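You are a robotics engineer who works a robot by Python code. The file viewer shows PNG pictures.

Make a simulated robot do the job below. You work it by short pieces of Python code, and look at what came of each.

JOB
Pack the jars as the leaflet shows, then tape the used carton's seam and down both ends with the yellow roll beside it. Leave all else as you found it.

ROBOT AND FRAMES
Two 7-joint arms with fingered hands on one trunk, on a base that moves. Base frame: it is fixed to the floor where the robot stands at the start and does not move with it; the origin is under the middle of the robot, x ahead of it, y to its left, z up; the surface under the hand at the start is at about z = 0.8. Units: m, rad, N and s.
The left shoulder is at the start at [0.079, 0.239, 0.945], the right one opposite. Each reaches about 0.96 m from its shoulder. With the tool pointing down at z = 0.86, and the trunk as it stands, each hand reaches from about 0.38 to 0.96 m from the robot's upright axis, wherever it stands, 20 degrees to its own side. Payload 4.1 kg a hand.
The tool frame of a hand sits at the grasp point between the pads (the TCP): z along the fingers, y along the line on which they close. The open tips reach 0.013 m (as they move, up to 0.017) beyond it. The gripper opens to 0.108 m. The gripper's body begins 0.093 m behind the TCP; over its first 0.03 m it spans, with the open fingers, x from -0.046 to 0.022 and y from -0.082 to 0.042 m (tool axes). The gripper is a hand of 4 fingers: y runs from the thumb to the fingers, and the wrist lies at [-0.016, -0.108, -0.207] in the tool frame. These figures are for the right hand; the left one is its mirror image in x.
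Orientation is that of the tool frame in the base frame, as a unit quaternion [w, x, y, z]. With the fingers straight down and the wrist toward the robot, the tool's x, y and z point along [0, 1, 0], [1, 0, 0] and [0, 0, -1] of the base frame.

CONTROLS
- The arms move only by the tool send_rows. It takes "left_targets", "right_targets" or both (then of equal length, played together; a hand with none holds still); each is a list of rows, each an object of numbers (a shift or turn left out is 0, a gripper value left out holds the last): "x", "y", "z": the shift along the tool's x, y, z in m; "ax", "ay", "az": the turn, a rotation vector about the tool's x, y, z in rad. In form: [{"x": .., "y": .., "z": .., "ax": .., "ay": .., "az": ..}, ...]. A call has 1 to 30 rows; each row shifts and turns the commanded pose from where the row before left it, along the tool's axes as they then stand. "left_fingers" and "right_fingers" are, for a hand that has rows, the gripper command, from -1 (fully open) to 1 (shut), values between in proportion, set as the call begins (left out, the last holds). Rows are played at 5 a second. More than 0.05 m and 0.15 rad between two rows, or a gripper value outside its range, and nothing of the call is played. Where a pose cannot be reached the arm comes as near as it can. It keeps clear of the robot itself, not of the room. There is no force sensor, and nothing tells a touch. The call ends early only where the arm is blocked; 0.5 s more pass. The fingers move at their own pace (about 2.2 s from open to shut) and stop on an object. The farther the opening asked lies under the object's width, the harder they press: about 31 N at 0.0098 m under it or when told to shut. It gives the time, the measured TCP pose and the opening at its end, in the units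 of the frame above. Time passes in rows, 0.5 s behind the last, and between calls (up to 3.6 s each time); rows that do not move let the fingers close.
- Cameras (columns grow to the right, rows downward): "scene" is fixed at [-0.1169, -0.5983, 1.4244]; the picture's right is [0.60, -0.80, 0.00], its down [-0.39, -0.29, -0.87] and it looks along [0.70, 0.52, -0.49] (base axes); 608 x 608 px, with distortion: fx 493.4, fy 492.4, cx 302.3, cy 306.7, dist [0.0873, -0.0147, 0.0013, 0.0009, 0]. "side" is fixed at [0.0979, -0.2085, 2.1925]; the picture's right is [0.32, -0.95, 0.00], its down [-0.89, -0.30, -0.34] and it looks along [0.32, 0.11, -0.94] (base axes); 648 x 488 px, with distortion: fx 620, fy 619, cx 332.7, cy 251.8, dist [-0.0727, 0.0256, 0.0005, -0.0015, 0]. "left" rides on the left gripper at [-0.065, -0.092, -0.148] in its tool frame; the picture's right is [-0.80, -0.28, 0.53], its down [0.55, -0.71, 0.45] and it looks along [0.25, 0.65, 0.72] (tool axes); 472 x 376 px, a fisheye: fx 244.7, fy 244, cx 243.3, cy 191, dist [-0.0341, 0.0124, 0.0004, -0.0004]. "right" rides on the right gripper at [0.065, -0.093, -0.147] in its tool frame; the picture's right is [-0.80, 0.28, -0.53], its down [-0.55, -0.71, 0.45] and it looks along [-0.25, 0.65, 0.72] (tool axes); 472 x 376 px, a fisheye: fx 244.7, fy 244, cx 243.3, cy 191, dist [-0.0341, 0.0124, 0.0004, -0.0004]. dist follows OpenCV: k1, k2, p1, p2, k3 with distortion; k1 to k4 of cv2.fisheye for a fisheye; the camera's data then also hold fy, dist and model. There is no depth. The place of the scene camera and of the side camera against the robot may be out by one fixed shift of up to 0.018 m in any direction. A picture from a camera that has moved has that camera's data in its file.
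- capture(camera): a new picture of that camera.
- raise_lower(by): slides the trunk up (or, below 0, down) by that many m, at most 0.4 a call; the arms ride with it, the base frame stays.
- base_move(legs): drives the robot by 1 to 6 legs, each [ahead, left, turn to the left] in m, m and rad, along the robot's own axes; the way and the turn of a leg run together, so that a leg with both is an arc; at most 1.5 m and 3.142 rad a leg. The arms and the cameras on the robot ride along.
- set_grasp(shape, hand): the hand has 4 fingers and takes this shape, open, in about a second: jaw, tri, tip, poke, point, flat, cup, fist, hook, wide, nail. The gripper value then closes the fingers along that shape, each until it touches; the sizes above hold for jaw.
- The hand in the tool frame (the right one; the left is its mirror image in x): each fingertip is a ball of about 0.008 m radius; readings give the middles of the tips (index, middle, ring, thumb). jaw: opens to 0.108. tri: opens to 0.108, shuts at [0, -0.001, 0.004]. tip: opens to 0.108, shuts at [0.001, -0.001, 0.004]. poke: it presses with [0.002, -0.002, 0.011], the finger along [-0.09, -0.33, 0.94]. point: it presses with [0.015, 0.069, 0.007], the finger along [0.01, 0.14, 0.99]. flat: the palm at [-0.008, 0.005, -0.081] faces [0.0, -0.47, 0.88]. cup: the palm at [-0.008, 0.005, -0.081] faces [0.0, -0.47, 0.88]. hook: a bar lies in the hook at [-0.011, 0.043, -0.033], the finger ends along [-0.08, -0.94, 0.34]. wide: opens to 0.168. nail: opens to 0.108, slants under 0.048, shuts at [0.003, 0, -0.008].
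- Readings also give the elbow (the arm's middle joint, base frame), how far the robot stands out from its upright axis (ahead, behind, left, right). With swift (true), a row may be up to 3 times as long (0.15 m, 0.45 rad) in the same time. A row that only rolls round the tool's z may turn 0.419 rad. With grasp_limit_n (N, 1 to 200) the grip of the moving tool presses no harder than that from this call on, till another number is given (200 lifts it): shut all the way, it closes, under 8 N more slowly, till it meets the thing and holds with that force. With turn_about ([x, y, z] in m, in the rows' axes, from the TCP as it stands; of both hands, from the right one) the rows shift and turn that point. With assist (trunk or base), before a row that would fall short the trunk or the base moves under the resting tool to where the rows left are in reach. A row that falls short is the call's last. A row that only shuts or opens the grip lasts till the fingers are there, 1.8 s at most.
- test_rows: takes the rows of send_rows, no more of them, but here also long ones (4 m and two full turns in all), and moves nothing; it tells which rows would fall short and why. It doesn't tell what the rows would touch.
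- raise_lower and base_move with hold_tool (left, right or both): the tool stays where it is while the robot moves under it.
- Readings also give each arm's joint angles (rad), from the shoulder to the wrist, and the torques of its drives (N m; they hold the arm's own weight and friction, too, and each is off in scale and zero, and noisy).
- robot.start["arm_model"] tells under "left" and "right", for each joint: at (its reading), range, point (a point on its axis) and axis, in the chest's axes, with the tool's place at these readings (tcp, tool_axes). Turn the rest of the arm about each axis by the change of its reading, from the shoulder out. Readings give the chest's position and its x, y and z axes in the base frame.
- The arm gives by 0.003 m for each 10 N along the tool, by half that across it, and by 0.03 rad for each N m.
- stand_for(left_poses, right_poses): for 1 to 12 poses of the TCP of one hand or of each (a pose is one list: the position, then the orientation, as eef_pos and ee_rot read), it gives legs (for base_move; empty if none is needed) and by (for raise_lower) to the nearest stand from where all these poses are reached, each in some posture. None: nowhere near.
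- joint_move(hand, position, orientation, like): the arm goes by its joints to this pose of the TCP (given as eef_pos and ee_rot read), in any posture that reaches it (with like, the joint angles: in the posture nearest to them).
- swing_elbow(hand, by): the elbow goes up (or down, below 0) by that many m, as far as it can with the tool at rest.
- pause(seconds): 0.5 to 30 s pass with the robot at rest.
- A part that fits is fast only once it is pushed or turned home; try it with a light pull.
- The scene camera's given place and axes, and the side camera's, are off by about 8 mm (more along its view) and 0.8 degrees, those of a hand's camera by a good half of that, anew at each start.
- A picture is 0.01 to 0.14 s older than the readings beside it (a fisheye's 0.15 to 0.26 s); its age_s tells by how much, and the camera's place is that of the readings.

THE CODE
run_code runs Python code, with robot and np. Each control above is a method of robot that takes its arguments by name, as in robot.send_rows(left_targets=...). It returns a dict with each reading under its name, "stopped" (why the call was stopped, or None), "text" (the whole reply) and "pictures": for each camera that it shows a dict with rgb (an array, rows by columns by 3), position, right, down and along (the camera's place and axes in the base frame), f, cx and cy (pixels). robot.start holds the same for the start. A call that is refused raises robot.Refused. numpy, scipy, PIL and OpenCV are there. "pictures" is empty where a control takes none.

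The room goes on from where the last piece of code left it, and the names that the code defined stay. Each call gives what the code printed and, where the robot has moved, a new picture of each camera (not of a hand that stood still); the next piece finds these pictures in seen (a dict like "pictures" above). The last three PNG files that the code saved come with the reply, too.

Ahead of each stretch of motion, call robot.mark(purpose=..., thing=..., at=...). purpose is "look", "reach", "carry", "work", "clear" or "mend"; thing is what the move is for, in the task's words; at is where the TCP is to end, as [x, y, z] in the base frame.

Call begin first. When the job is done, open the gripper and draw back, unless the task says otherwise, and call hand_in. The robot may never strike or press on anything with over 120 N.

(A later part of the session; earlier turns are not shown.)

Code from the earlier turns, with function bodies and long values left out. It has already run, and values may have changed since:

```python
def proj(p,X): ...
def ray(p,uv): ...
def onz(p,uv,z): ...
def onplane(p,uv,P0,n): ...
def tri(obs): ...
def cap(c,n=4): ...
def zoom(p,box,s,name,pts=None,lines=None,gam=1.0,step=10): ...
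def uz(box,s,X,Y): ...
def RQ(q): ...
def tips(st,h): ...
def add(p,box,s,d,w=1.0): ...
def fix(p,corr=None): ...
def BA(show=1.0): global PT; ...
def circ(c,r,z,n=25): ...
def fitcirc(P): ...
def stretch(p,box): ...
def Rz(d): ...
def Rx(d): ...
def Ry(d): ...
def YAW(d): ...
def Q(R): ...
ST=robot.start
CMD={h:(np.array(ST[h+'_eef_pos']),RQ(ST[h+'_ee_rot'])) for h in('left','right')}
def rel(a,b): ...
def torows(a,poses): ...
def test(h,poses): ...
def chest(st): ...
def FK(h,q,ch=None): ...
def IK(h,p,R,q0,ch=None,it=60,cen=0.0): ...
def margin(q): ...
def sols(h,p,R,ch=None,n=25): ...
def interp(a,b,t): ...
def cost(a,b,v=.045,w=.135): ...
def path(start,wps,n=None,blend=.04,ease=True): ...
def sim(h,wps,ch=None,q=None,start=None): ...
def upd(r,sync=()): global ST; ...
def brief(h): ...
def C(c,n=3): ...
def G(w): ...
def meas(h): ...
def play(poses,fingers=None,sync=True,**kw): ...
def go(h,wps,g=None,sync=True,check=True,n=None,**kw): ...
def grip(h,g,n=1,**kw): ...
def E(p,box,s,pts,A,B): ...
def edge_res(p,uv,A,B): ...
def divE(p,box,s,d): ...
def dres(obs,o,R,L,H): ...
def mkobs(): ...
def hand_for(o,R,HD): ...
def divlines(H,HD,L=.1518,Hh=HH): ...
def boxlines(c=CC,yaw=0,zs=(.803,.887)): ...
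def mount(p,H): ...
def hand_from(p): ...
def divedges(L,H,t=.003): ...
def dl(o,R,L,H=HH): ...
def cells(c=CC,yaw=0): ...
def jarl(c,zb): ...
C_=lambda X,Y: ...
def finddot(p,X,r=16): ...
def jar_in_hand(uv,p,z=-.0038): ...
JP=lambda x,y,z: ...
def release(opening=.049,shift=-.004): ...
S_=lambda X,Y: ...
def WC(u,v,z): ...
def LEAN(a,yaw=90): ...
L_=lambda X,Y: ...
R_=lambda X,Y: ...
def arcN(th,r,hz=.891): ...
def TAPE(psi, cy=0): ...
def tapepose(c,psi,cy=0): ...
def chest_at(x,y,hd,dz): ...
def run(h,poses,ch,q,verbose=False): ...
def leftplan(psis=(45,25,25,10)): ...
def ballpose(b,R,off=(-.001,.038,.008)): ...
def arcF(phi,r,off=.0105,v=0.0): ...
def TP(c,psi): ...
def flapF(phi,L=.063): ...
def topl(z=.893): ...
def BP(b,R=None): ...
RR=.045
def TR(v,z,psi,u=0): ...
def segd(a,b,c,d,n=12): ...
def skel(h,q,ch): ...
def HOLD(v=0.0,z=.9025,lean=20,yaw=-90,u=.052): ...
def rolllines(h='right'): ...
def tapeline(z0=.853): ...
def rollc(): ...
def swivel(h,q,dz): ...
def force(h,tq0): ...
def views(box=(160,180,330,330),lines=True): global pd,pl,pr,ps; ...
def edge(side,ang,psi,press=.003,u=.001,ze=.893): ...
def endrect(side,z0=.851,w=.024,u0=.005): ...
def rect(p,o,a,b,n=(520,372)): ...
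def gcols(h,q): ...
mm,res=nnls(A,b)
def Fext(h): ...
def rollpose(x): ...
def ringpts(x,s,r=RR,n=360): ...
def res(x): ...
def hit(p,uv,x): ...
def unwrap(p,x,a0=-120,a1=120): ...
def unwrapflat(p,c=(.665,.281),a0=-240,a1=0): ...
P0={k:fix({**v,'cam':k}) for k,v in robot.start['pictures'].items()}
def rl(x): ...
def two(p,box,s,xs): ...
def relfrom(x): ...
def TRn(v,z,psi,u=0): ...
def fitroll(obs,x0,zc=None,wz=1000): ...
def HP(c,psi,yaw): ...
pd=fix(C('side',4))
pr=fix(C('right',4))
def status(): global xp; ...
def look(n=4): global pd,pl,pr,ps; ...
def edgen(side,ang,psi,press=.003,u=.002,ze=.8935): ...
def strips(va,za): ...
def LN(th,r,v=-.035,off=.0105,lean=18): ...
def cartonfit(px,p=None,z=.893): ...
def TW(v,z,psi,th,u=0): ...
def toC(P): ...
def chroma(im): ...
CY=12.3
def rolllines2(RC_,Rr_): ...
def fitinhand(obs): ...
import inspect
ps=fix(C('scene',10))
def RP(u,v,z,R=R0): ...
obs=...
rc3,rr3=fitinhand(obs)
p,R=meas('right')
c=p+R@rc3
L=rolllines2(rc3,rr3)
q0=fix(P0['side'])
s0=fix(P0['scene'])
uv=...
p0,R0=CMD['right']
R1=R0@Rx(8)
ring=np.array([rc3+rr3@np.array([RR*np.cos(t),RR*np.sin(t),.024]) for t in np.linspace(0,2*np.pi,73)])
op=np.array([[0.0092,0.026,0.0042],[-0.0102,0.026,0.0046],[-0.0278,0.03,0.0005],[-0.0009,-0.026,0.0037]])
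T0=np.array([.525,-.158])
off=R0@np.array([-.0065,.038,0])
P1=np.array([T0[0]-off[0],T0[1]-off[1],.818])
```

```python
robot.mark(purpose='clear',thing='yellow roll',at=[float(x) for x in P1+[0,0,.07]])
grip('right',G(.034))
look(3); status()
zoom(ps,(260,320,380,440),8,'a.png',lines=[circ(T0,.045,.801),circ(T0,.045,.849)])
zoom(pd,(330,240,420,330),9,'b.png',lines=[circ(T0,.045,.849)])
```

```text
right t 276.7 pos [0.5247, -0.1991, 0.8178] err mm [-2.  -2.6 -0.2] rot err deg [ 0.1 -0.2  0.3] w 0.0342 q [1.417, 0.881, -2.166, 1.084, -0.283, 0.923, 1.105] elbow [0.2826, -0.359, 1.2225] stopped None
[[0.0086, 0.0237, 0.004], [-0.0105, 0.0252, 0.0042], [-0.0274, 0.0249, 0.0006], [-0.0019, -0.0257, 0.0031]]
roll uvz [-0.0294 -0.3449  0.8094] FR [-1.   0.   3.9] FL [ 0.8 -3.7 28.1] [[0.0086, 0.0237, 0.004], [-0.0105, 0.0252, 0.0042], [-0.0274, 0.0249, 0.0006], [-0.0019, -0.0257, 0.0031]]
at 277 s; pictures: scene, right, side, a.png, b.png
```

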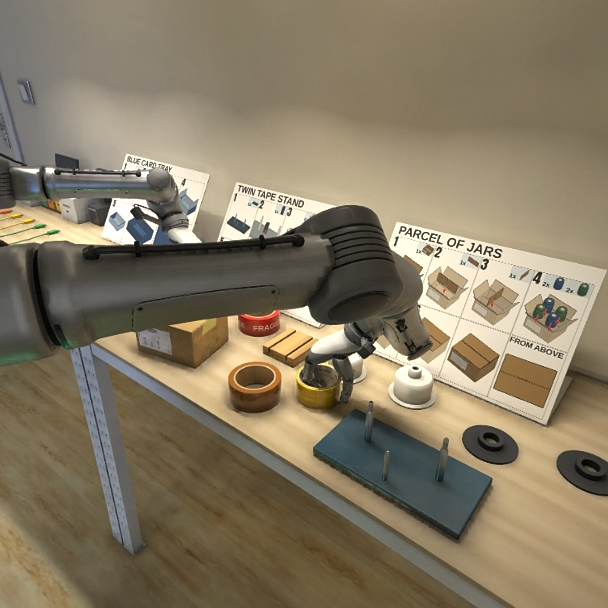

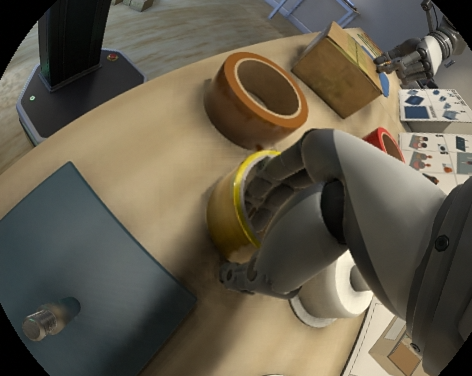

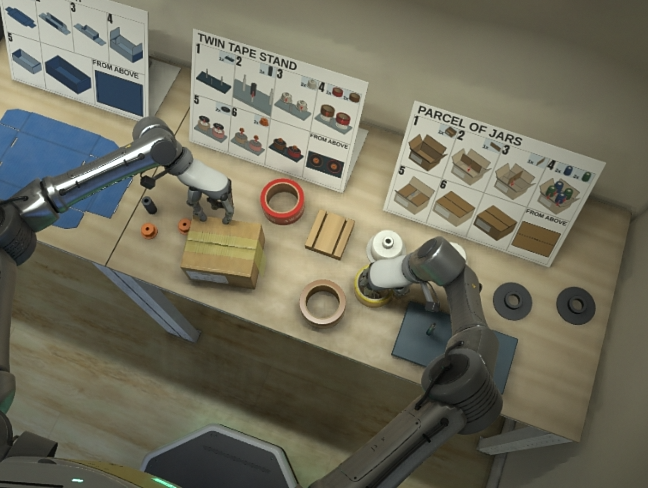

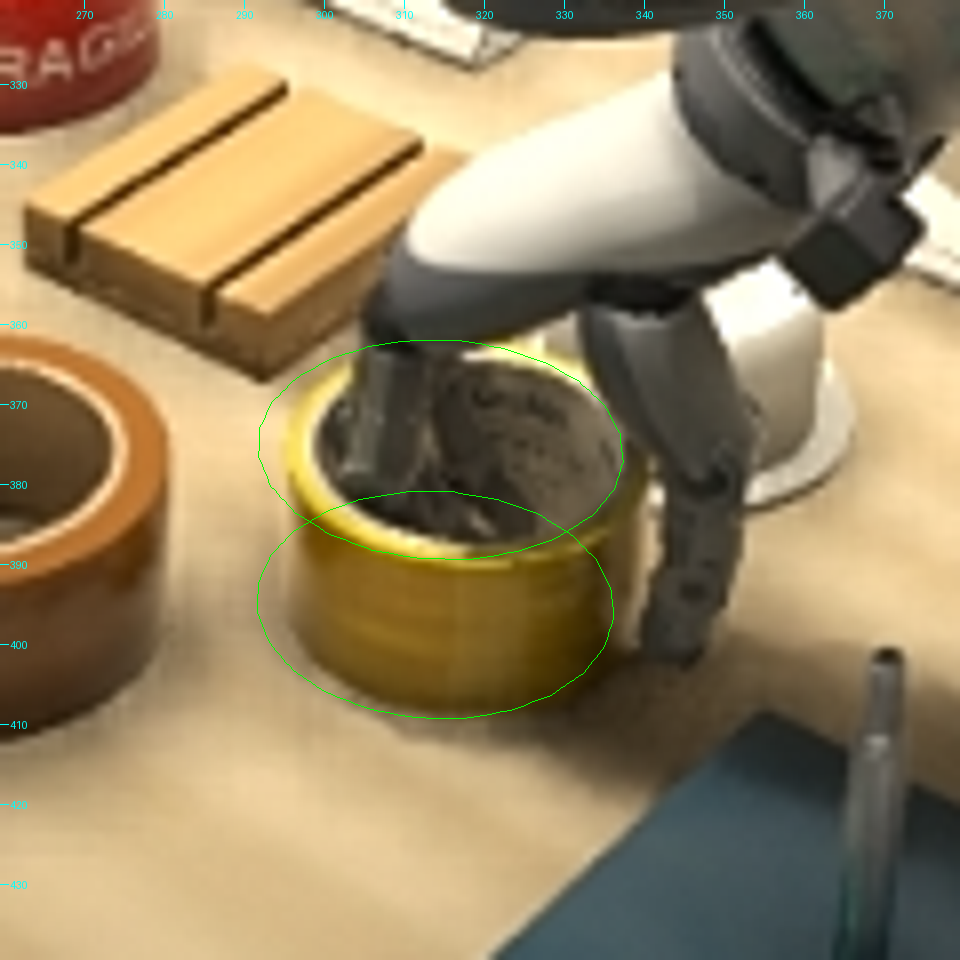

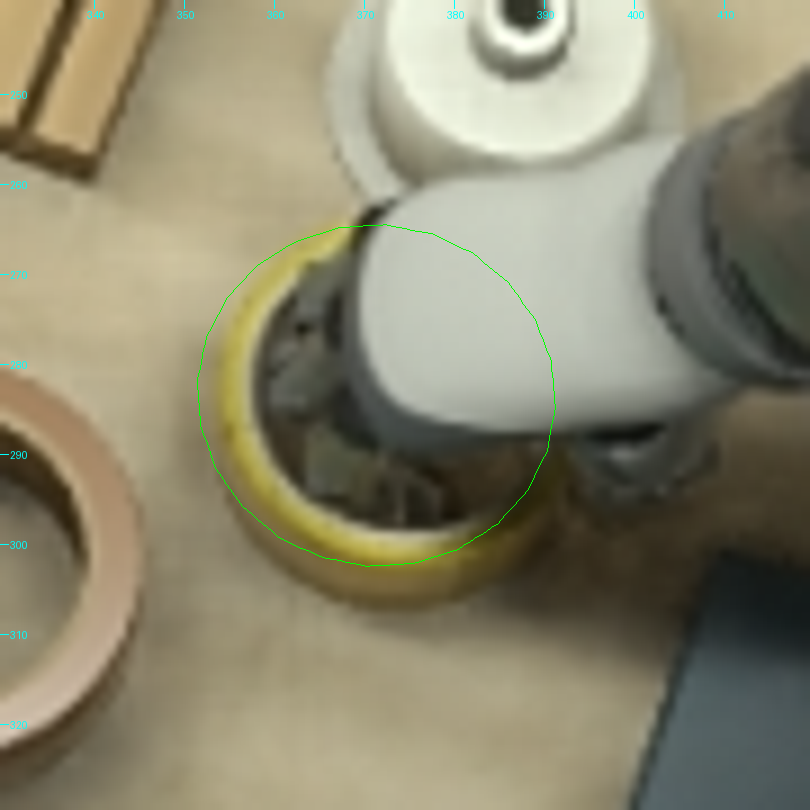

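```python
p0,R0=CMD['right']
RW=Rz(CY)@YAW(90)@Rx(17)
tf=np.array([-.008,.114,-.021])
def WP(u,v,z,R=None,t=None):
    R=RW if R is None else R; t=tf if t is None else t
    return (WC(u,v,z)-R@t,R)
A=WP(-.003,-.06,.94); print(A[0],Rz(-CY)@RW@tf)
pm=meas('right')[0]
robot.mark(purpose='reach',thing='tape strip on the carton',at=[float(x) for x in A[0]])
go('right',[(p0+np.array([0,0,.085]),R0,.03,.025),(A[0]+[0,-.06,0],A[1],.045,.04),(A[0],A[1],.04)],sync=False)
r=upd(robot.set_grasp(shape='flat',hand='right')); print(ST['right_fingertips'])
look(3); status()
print([toC(t).round(4) for t in tips(ST,'right')])
zoom(ps,(150,240,330,400),5,'a.png')
zoom(pd,(170,190,400,330),4,'b.png')
```

```text
[0.6004 0.1671 0.9667] [-0.112  -0.0158 -0.0267]
right hand would fall short: row 17, 18 (row 17: joint 3, 4 at its end (1 is at the shoulder); short by 0.012 m and 0.017 rad; no clear posture reaches the last pose from here; it does with the base 0.1 m ahead and 0.0 to the left; it does with the tool turned by [0.105, -0.244, 0.0] rad about the base axes; with assist the robot looks for a place from which the rows are in reach)
right fingertips at the last pose, as now bent (base frame): [[0.584, 0.15, 0.953], [0.575, 0.167, 0.953], [0.566, 0.182, 0.957], [0.62, 0.179, 0.974]]
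Traceback (most recent call last):
  File "code157", line 10, in <module>
    go('right',[(p0+np.array([0,0,.085]),R0,.03,.025),(A[0]+[0,-.06,0],A[1],.045,.04),(A[0],A[1],.04)],sync=False)
    ~~^^^^^^^^^^^^^^^^^^^^^^^^^^^^^^^^^^^^^^^^^^^^^^^^^^^^^^^^^^^^^^^^^^^^^^^^^^^^^^^^^^^^^^^^^^^^^^^^^^^^^^^^^^^^
  File "code20", line 29, in go
    if 'fall short' in t['text']: print(t['text']); raise RuntimeError('test')
                                                    ^^^^^^^^^^^^^^^^^^^^^^^^^^
RuntimeError: test
at 277 s; pictures: scene, side
```

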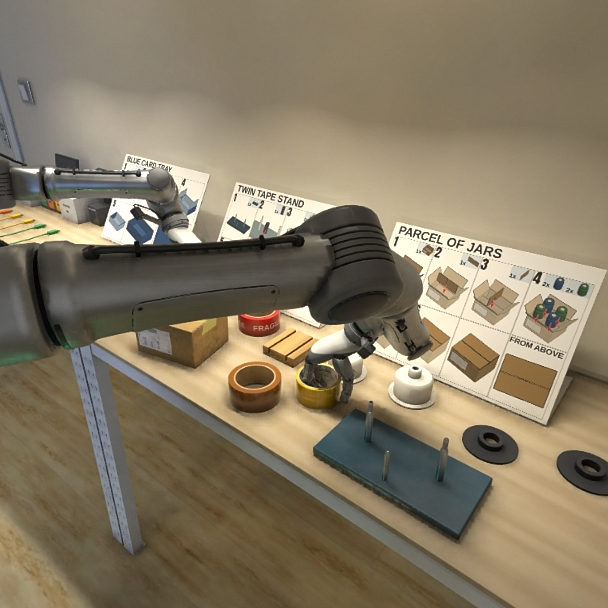

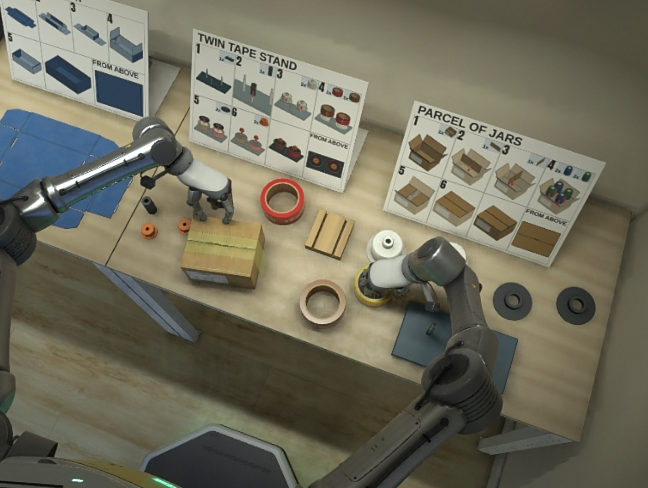

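```python
import types
used=set()
for n,f in list(globals().items()):
    if isinstance(f,types.FunctionType) and f.__globals__ is globals():
        def names(c):
            s=set(c.co_names)
            for k in c.co_consts:
                if isinstance(k,types.CodeType): s|=names(k)
            return s
        hit=names(f.__code__)&{'R0','R1','p0','A','B','L','M','T','T0','P1','P','c','p','R','r','tg','obs','op','off','ring','q0','s0','uv','vs','t','d','e','o','f','pm','tf','RW','RP','WP','rc','rr','a','b','nm','ps_'}
        hit={h for h in hit if any(i.opname=='LOAD_GLOBAL' and i.argval==h for cc in [f.__code__]+[k for k in f.__code__.co_consts if isinstance(k,types.CodeType)] for i in __import__('dis').get_instructions(cc))}
        if hit: print(n,hit)
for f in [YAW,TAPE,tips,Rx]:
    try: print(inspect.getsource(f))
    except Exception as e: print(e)
```

```text
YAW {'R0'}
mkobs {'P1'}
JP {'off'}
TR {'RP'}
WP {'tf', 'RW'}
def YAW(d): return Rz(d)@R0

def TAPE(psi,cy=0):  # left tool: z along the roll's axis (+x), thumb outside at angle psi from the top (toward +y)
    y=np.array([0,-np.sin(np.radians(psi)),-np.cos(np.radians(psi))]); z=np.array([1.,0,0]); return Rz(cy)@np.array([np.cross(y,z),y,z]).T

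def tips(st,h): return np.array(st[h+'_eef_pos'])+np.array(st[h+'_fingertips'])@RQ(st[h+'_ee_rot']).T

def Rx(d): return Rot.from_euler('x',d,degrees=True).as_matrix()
at 277 s; pictures: none, as the robot has not moved
```

```python
R0=np.array([[0,1.,0],[1,0,0],[0,0,-1]])
h_=HOLD(.025,.897,u=.051); print(h_[0]-CMD['left'][0],np.abs(h_[1]-CMD['left'][1]).max())
assert np.abs(h_[1]-CMD['left'][1]).max()<.05
pc,Rc=CMD['right']
RW=Rz(CY)@YAW(90)@Rx(17)
A=WP(-.003,-.06,.94); print(A[0],Rz(-CY)@RW@tf)
assert (Rz(-CY)@RW@tf)[1]>.1
robot.mark(purpose='reach',thing='tape strip on the carton',at=[float(x) for x in A[0]])
go('right',[(pc+np.array([0,0,.085]),Rc,.03,.025),(A[0],A[1],.045)],sync=False)
r=upd(robot.set_grasp(shape='flat',hand='right')); print(ST['right_fingertips'])
look(3); status()
print([toC(t).round(4) for t in tips(ST,'right')])
zoom(ps,(150,240,330,400),5,'a.png')
zoom(pd,(170,190,400,330),4,'b.png')
```

```text
[-0.      0.0029  0.    ] 0.011883032884394767
[0.5111 0.0135 0.9532] [ 0.008   0.1152 -0.0132]
right t 279.1 pos [0.5085, 0.0138, 0.9534] err mm [-2.6  0.3  0.2] rot err deg [ 0.  -0.1  0.1] w 0.0339 q [1.84, 0.634, -2.222, 1.312, -0.442, 0.817, 1.717] elbow [0.3192, -0.2328, 1.3481] stopped None
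[[0.0124, 0.099, -0.0219], [-0.0118, 0.1127, -0.0181], [-0.0342, 0.1023, -0.0217], [0.0135, 0.0503, -0.0258]]
Traceback (most recent call last):
  File "code159", line 11, in <module>
    look(3); status()
    ~~~~^^^
  File "code111", line 18, in look
    ps=fix(C('scene',n)); pd=fix(C('side',n)); pr=fix(C('right',n)); pl=fix(C('left',n))
  File "code9", line 27, in fix
    c=(corr or CORR)[p['cam']]; R=Rc(p); q=dict(p)
                                  ~~^^^
TypeError: 'numpy.ndarray' object is not callable
at 280 s; pictures: scene, right, side
```

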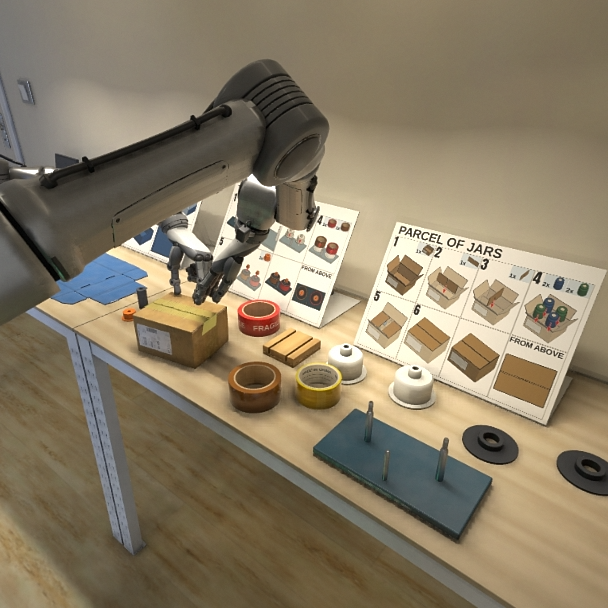

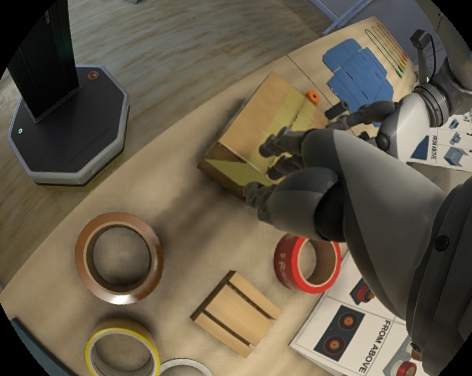

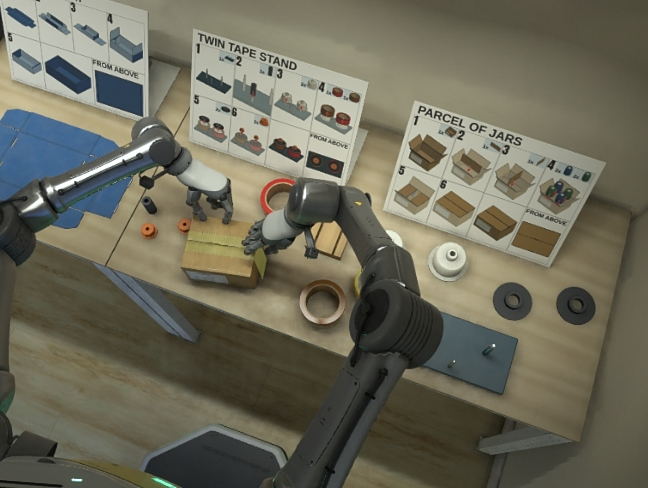

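```python
import linecache
ls_=linecache.cache['code3'][2]; i_=[i for i,l in enumerate(ls_) if l.startswith('def Rc')][0]; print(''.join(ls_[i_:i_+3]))
def Rc(p): return np.array([p['right'],p['down'],p['along']],float)
look(3); status()
print([toC(t).round(4) for t in tips(ST,'right')])
zoom(ps,(150,240,290,380),7,'a.png',pts=tips(ST,'right'),lines=[topl(.8945)])
zoom(pd,(170,190,400,330),4,'b.png',pts=tips(ST,'right'),lines=[topl(.8945)])
```

```text
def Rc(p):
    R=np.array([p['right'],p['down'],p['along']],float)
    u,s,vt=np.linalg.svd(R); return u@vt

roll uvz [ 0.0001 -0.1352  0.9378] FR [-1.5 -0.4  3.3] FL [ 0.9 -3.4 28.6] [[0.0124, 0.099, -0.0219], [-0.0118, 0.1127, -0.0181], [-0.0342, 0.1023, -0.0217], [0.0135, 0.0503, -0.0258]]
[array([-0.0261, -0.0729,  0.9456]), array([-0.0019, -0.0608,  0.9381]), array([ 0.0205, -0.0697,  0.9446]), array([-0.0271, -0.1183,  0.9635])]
at 280 s; pictures: a.png, b.png
```

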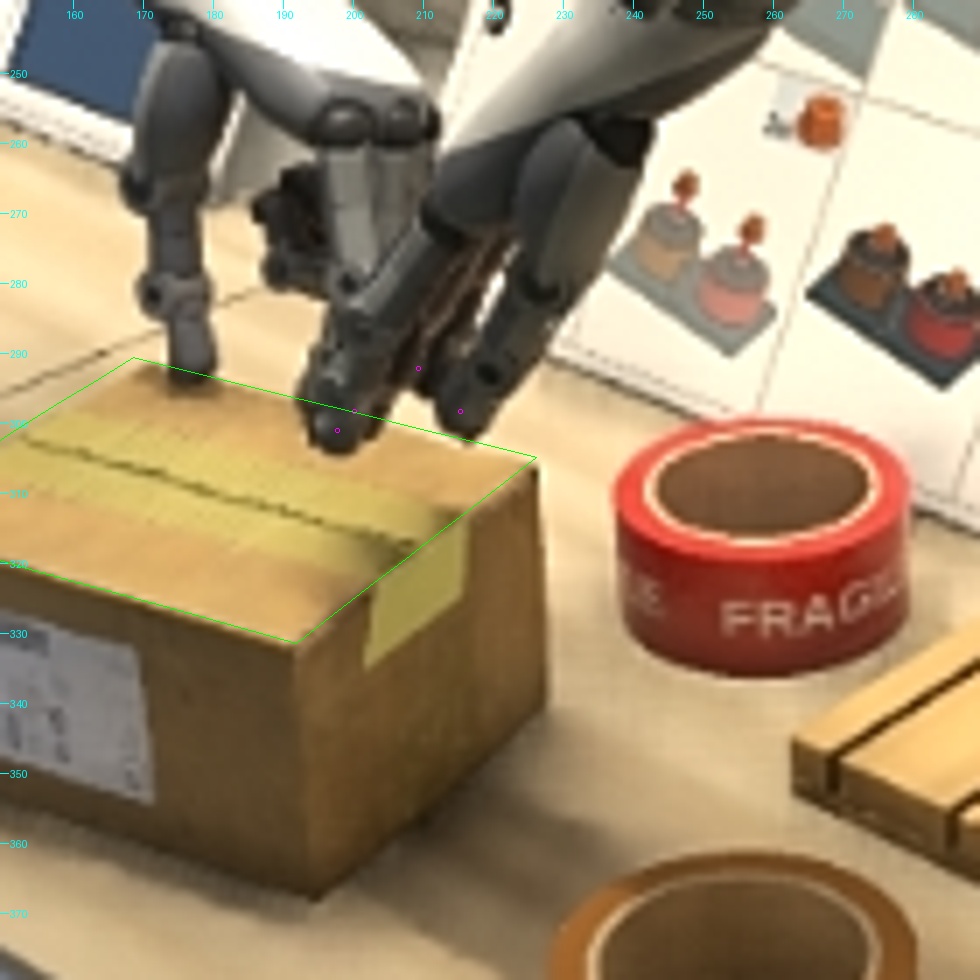

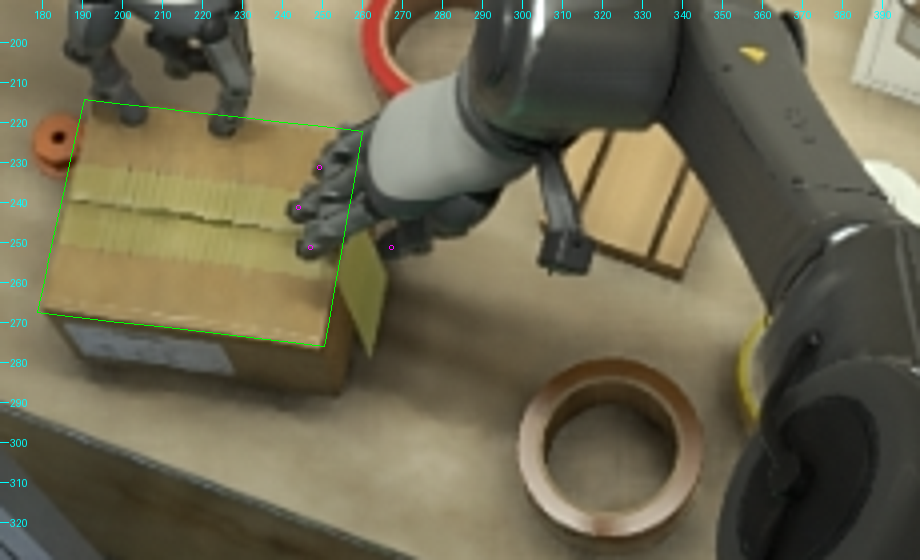

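```python
tf=np.array([-.0118,.1127,-.0181])
Wa=WP(-.002,-.02,.915); Wb=WP(-.002,-.02,.898)
robot.mark(purpose='work',thing='tape strip on the carton',at=[float(x) for x in Wb[0]])
go('right',[(Wa[0],Wa[1],.025,.01),(Wb[0],Wb[1],.008)],sync=False)
look(2); status()
print([toC(t).round(4) for t in tips(ST,'right')])
zoom(ps,(130,240,270,380),7,'a.png',pts=tips(ST,'right'),lines=[topl(.8945)])
```

```text
right t 282.3 pos [0.4971, 0.054, 0.9129] err mm [-2.3 -0.  -0.7] rot err deg [ 0.4 -0.2  0.2] w 0.1037 q [1.794, 0.536, -2.217, 1.288, -0.442, 0.742, 1.758] elbow [0.3305, -0.2, 1.3196] stopped None
roll uvz [-0.0024 -0.0939  0.8973] FR [-0.8 -0.2  4. ] FL [ 1.7 -3.9 28.9] [[0.0119, 0.1034, -0.0268], [-0.0119, 0.1151, -0.0208], [-0.0352, 0.1065, -0.0259], [0.0135, 0.0539, -0.0297]]
[array([-0.0282, -0.0259,  0.9088]), array([-0.0044, -0.0164,  0.8998]), array([ 0.0189, -0.0231,  0.9073]), array([-0.0297, -0.0725,  0.9258])]
at 282 s; pictures: scene, right, side, a.png
```

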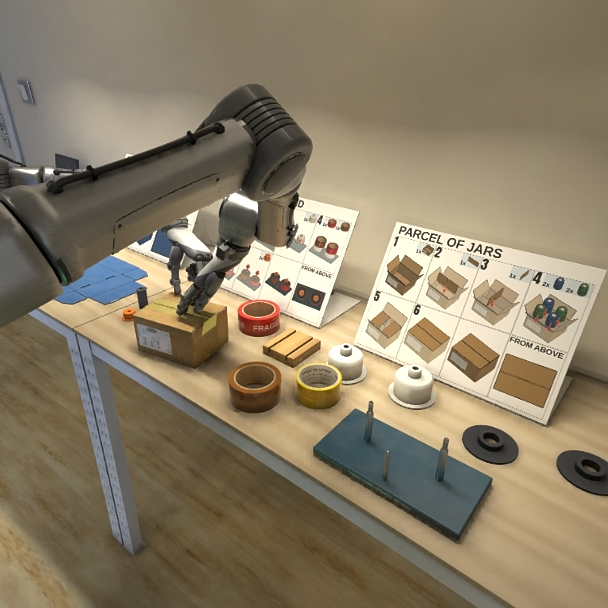

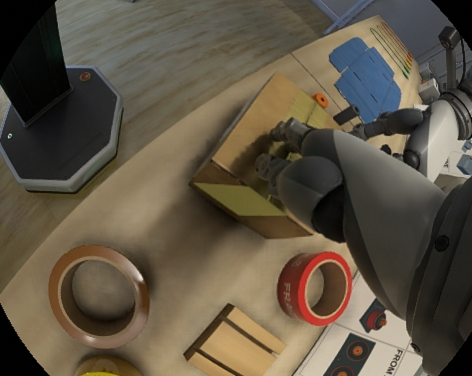

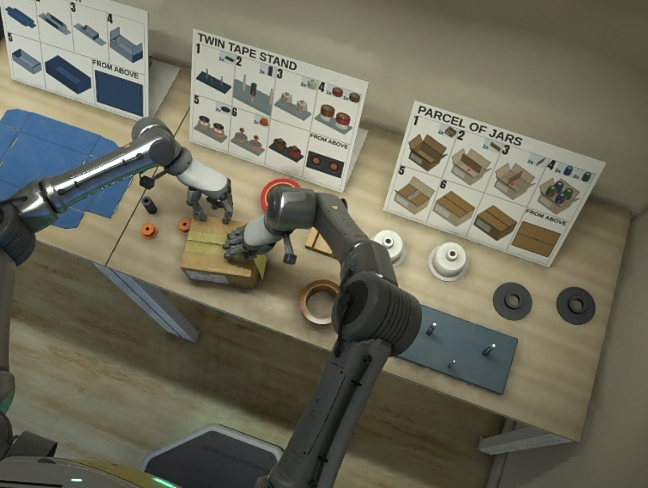

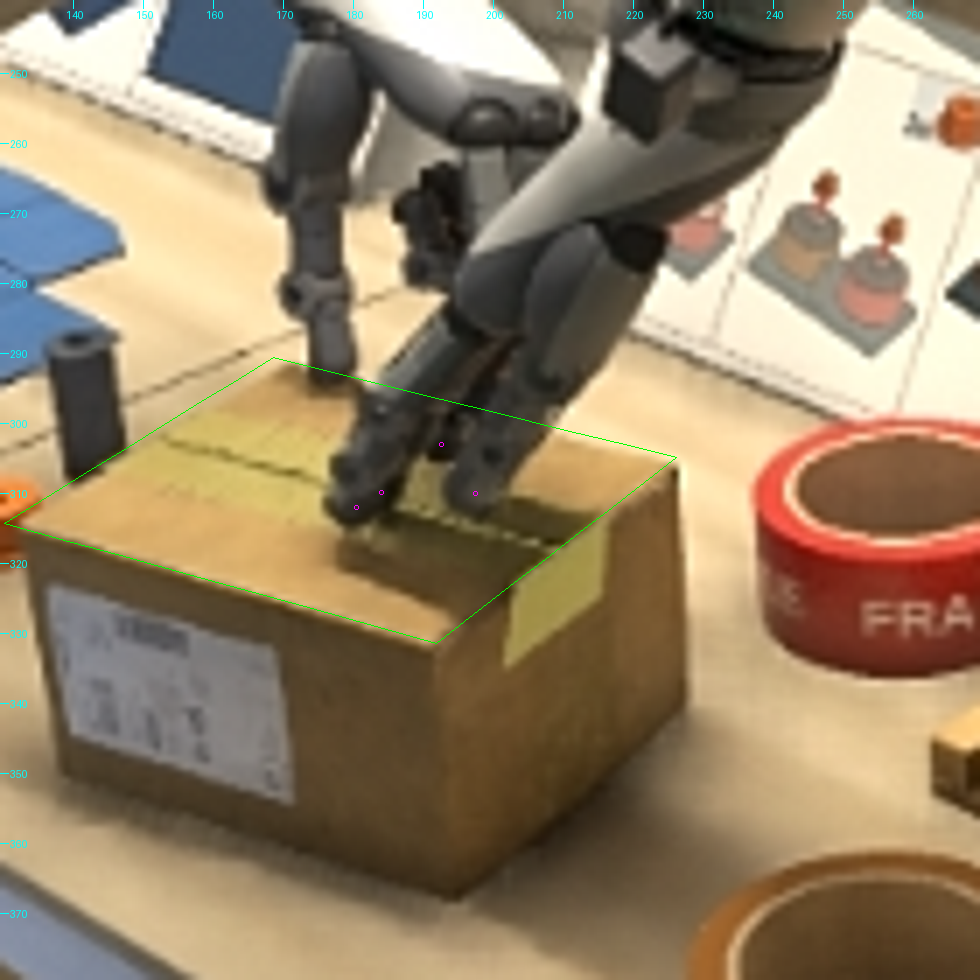

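```python
tf=np.array([-.0119,.1151,-.0208])
print(toC(CMD['right'][0]+CMD['right'][1]@tf))
Wa=WP(-.001,-.018,.8955); Wb=WP(-.001,-.055,.8955)
robot.mark(purpose='work',thing='tape strip on the carton',at=[float(x) for x in Wb[0]])
go('right',[(Wa[0],Wa[1],.005,.002),(Wb[0],Wb[1],.012)],sync=False)
look(2); status()
print([toC(t).round(4) for t in tips(ST,'right')])
zoom(ps,(130,240,270,380),7,'a.png',pts=tips(ST,'right'),lines=[topl(.8945)])
```

```text
[-0.0019 -0.0169  0.8999]
right t 283.8 pos [0.5068, 0.0214, 0.9118] err mm [-1.6  4.4  2.5] rot err deg [ 1.2 -0.1  0.4] w 0.1037 q [1.761, 0.602, -2.21, 1.283, -0.449, 0.766, 1.691] elbow [0.3268, -0.2289, 1.3114] stopped None
roll uvz [-0.0001 -0.1275  0.8968] FR [-1.6  2.6  6.8] FL [ 1.5 -3.3 28.4] [[0.0119, 0.1034, -0.0268], [-0.0101, 0.1151, -0.0208], [-0.0352, 0.1065, -0.0259], [0.0135, 0.0539, -0.0297]]
[array([-0.0261, -0.0598,  0.9092]), array([-0.0041, -0.0501,  0.9004]), array([ 0.021 , -0.0568,  0.9078]), array([-0.0275, -0.1067,  0.9255])]
at 284 s; pictures: scene, right, side, a.png
```

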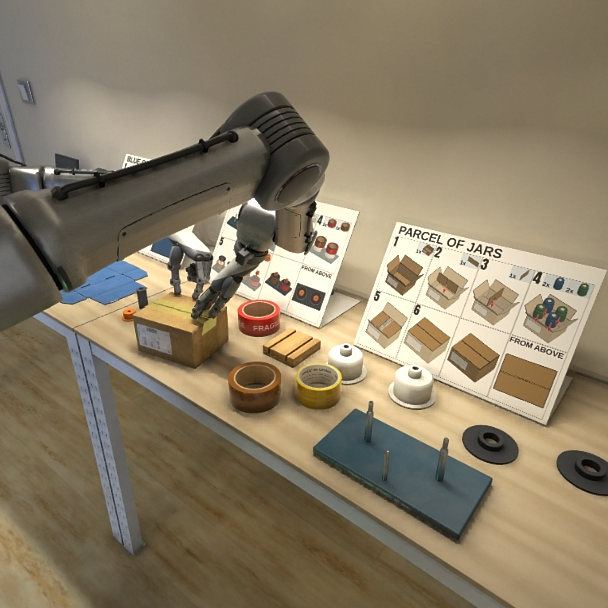

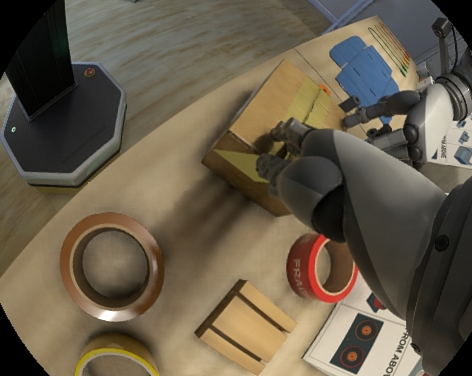

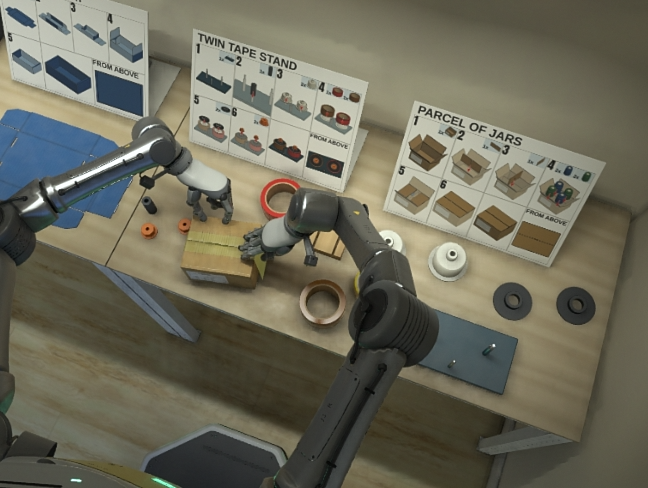

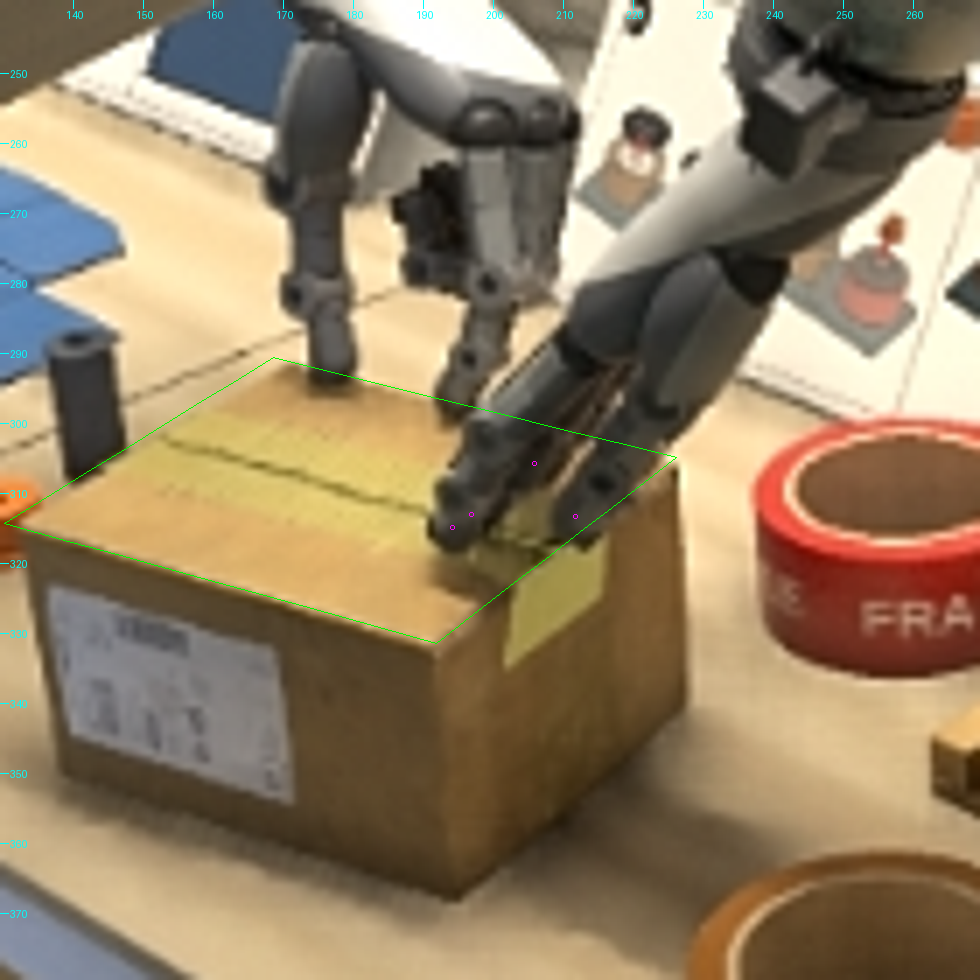

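```python
def Ftip(h,t):
    q=np.array(ST[h+'_joint angles']); P,R,pts,axs=FK(h,q); J=np.cross(axs,P+R@t-pts)
    d=np.array(ST[h+'_joint torques'])-gcols(h,q)@mm; w=np.array([.6,1,1,1,2,2,2])
    return (Rz(-CY)@-np.linalg.lstsq(J*w[:,None],d*w,rcond=None)[0]).round(1)
print(Ftip('right',tf))
def give(v,z,ang,N=9,mu=.7,side=-1):
    # commanded tip place for contact (v,z); ang: 0 on top, 90 on the wall; side -1: right end
    a=np.radians(ang); n=np.array([-np.sin(a),np.cos(a)]); t=np.array([-np.cos(a),-np.sin(a)])
    F=N*n-mu*N*t; lev=np.array([.243,.159]); d=.014*lev*(lev@F)+np.array([.00015,.0003])*F
    return np.array([v,z])-d
ZT=.8925
pts_=[(-.062,ZT+.008,0),(-.074,ZT+.008,0)]+[(-.0795-.008*np.sin(np.radians(a)),ZT+.008*np.cos(np.radians(a)),a) for a in (0,20,40,60,80)]+[(-.0875,.886,90),(-.0875,.879,90)]
cm=[give(*x) for x in pts_]; print(np.round(cm,4))
poses=[WP(-.001,c_[0],c_[1]) for c_ in cm]
robot.mark(purpose='work',thing='tape tail on the right end of the carton',at=[float(x) for x in poses[-1][0]])
play({'right':poses},sync=False)
look(3); status(); print(Ftip('right',tf))
print([toC(t).round(4) for t in tips(ST,'right')])
zoom(ps,(170,280,260,370),11,'a.png',pts=tips(ST,'right'),gam=.8)
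zoom(pr,(170,80,330,260),5,'b.png',gam=.8)
zoom(pd,(220,210,310,300),10,'c.png',gam=.8)
```

```text
[-0.8  1.8  6.6]
[[-0.073   0.8912]
 [-0.085   0.8912]
 [-0.0905  0.8912]
 [-0.0908  0.8915]
 [-0.0896  0.892 ]
 [-0.0873  0.8925]
 [-0.084   0.893 ]
 [-0.0821  0.8867]
 [-0.0821  0.8797]]
right t 286.1 pos [0.5152, -0.015, 0.9012] err mm [ 1.1 -5.5  7.7] rot err deg [ 4.8 -0.2 -0.2] w 0.1037 q [1.695, 0.679, -2.171, 1.276, -0.438, 0.768, 1.604] elbow [0.3186, -0.264, 1.2956] stopped None
roll uvz [ 0.001  -0.1642  0.8888] FR [ 3.2 -9.8 25.2] FL [ 2.7 -3.8 26. ] [[0.0119, 0.1034, -0.0268], [-0.0109, 0.1142, -0.0201], [-0.0358, 0.1053, -0.026], [0.0135, 0.0539, -0.0297]]
[  0.6 -13.   22. ]
[array([-0.0245, -0.0971,  0.905 ]), array([-0.0015, -0.0881,  0.8966]), array([ 0.0232, -0.0957,  0.9048]), array([-0.0266, -0.1448,  0.9184])]
at 286 s; pictures: scene, right, left, side, a.png, b.png, c.png
```

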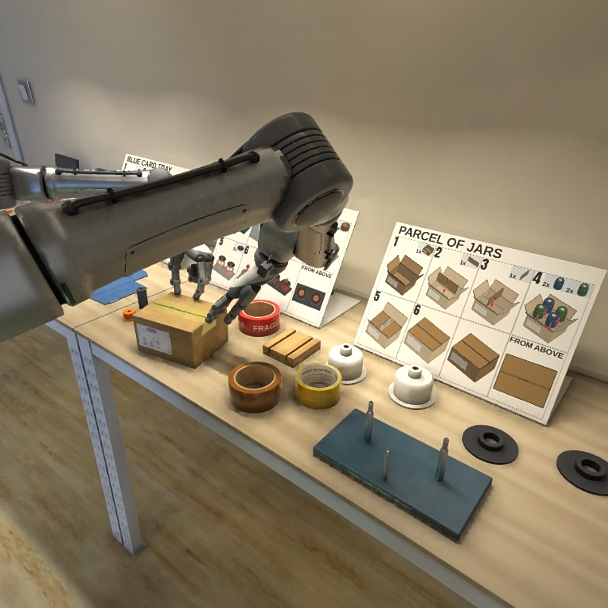

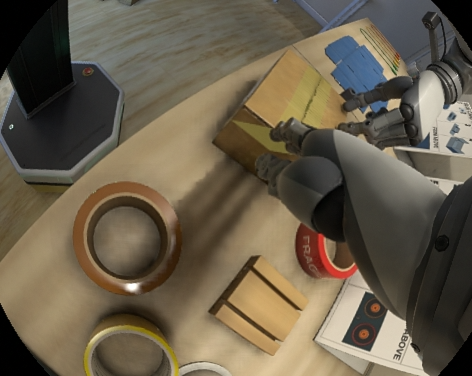

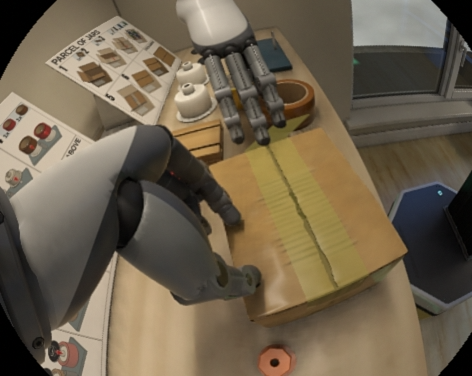

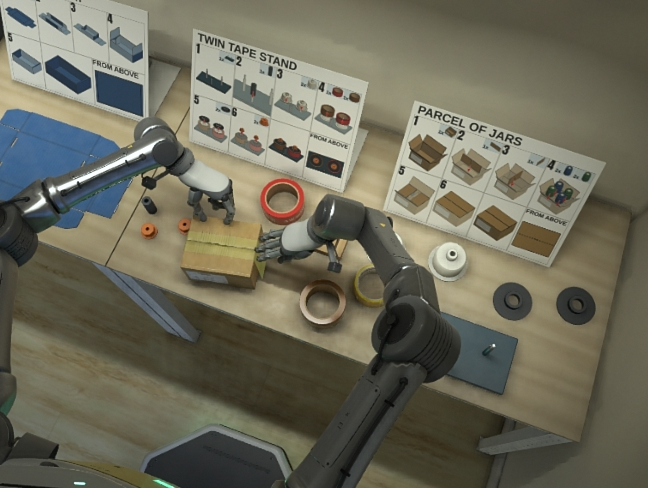

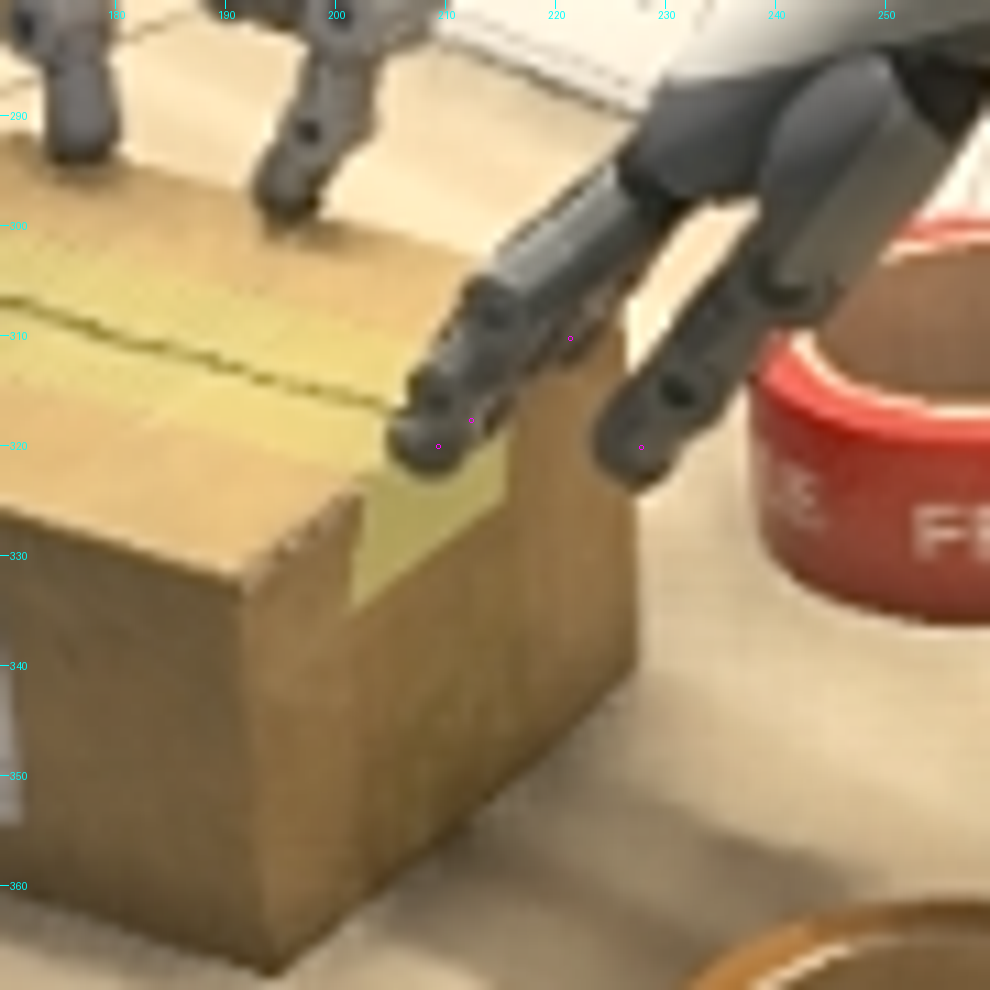

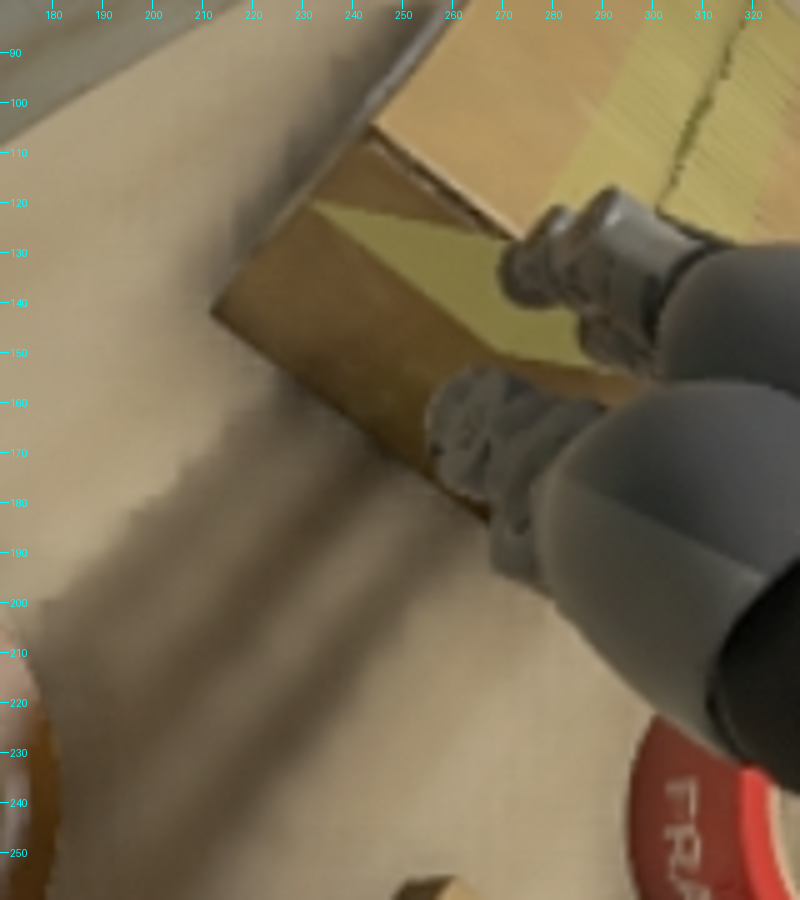

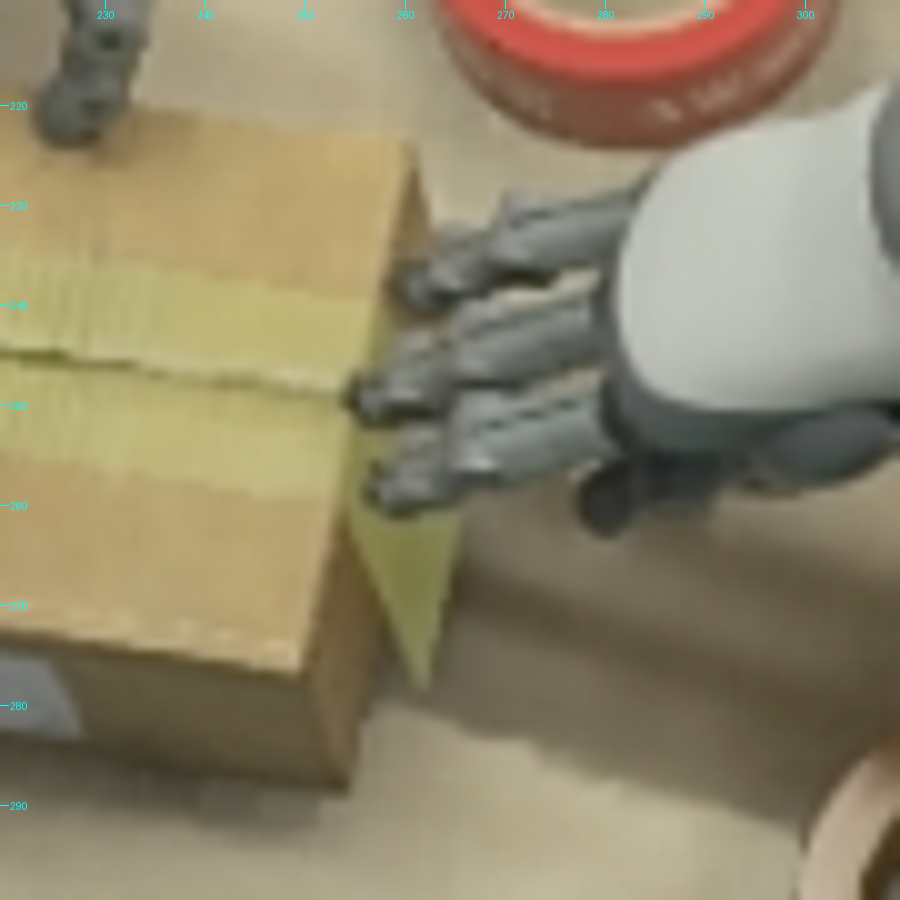

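```python
cm=[(-.088,.885),(-.094,.887),(-.094,.884),(-.089,.881),(-.0855,.876),(-.0845,.870)]
poses=[WP(-.001,c_[0],c_[1]) for c_ in cm]
robot.mark(purpose='work',thing='tape tail on the right end of the carton',at=[float(x) for x in poses[-1][0]])
play({'right':poses},sync=False)
look(3); status(); print(Ftip('right',tf))
print([toC(t).round(4) for t in tips(ST,'right')])
zoom(ps,(170,280,260,370),11,'a.png',pts=tips(ST,'right'),gam=.8)
zoom(pr,(170,80,330,260),5,'b.png',gam=.8)
zoom(pd,(220,210,310,300),10,'c.png',gam=.8)
```

```text
right t 287.8 pos [0.5167, -0.0169, 0.8959] err mm [ 2.1 -5.1 12.1] rot err deg [ 6.2 -0.1 -0.3] w 0.1037 q [1.665, 0.689, -2.152, 1.269, -0.431, 0.766, 1.574] elbow [0.3224, -0.2695, 1.2881] stopped None
roll uvz [ 0.0022 -0.1661  0.8845] FR [  2.6 -10.7  29.7] FL [ 2.6 -1.5 27.1] [[0.0119, 0.1034, -0.0268], [-0.0105, 0.117, -0.023], [-0.0358, 0.1053, -0.026], [0.0135, 0.0539, -0.0297]]
[ -0.1 -14.3  25.8]
[array([-0.0233, -0.0994,  0.9022]), array([-0.0007, -0.0869,  0.8964]), array([ 0.0244, -0.098 ,  0.9022]), array([-0.0255, -0.1474,  0.9144])]
at 288 s; pictures: scene, right, left, side, a.png, b.png, c.png
```

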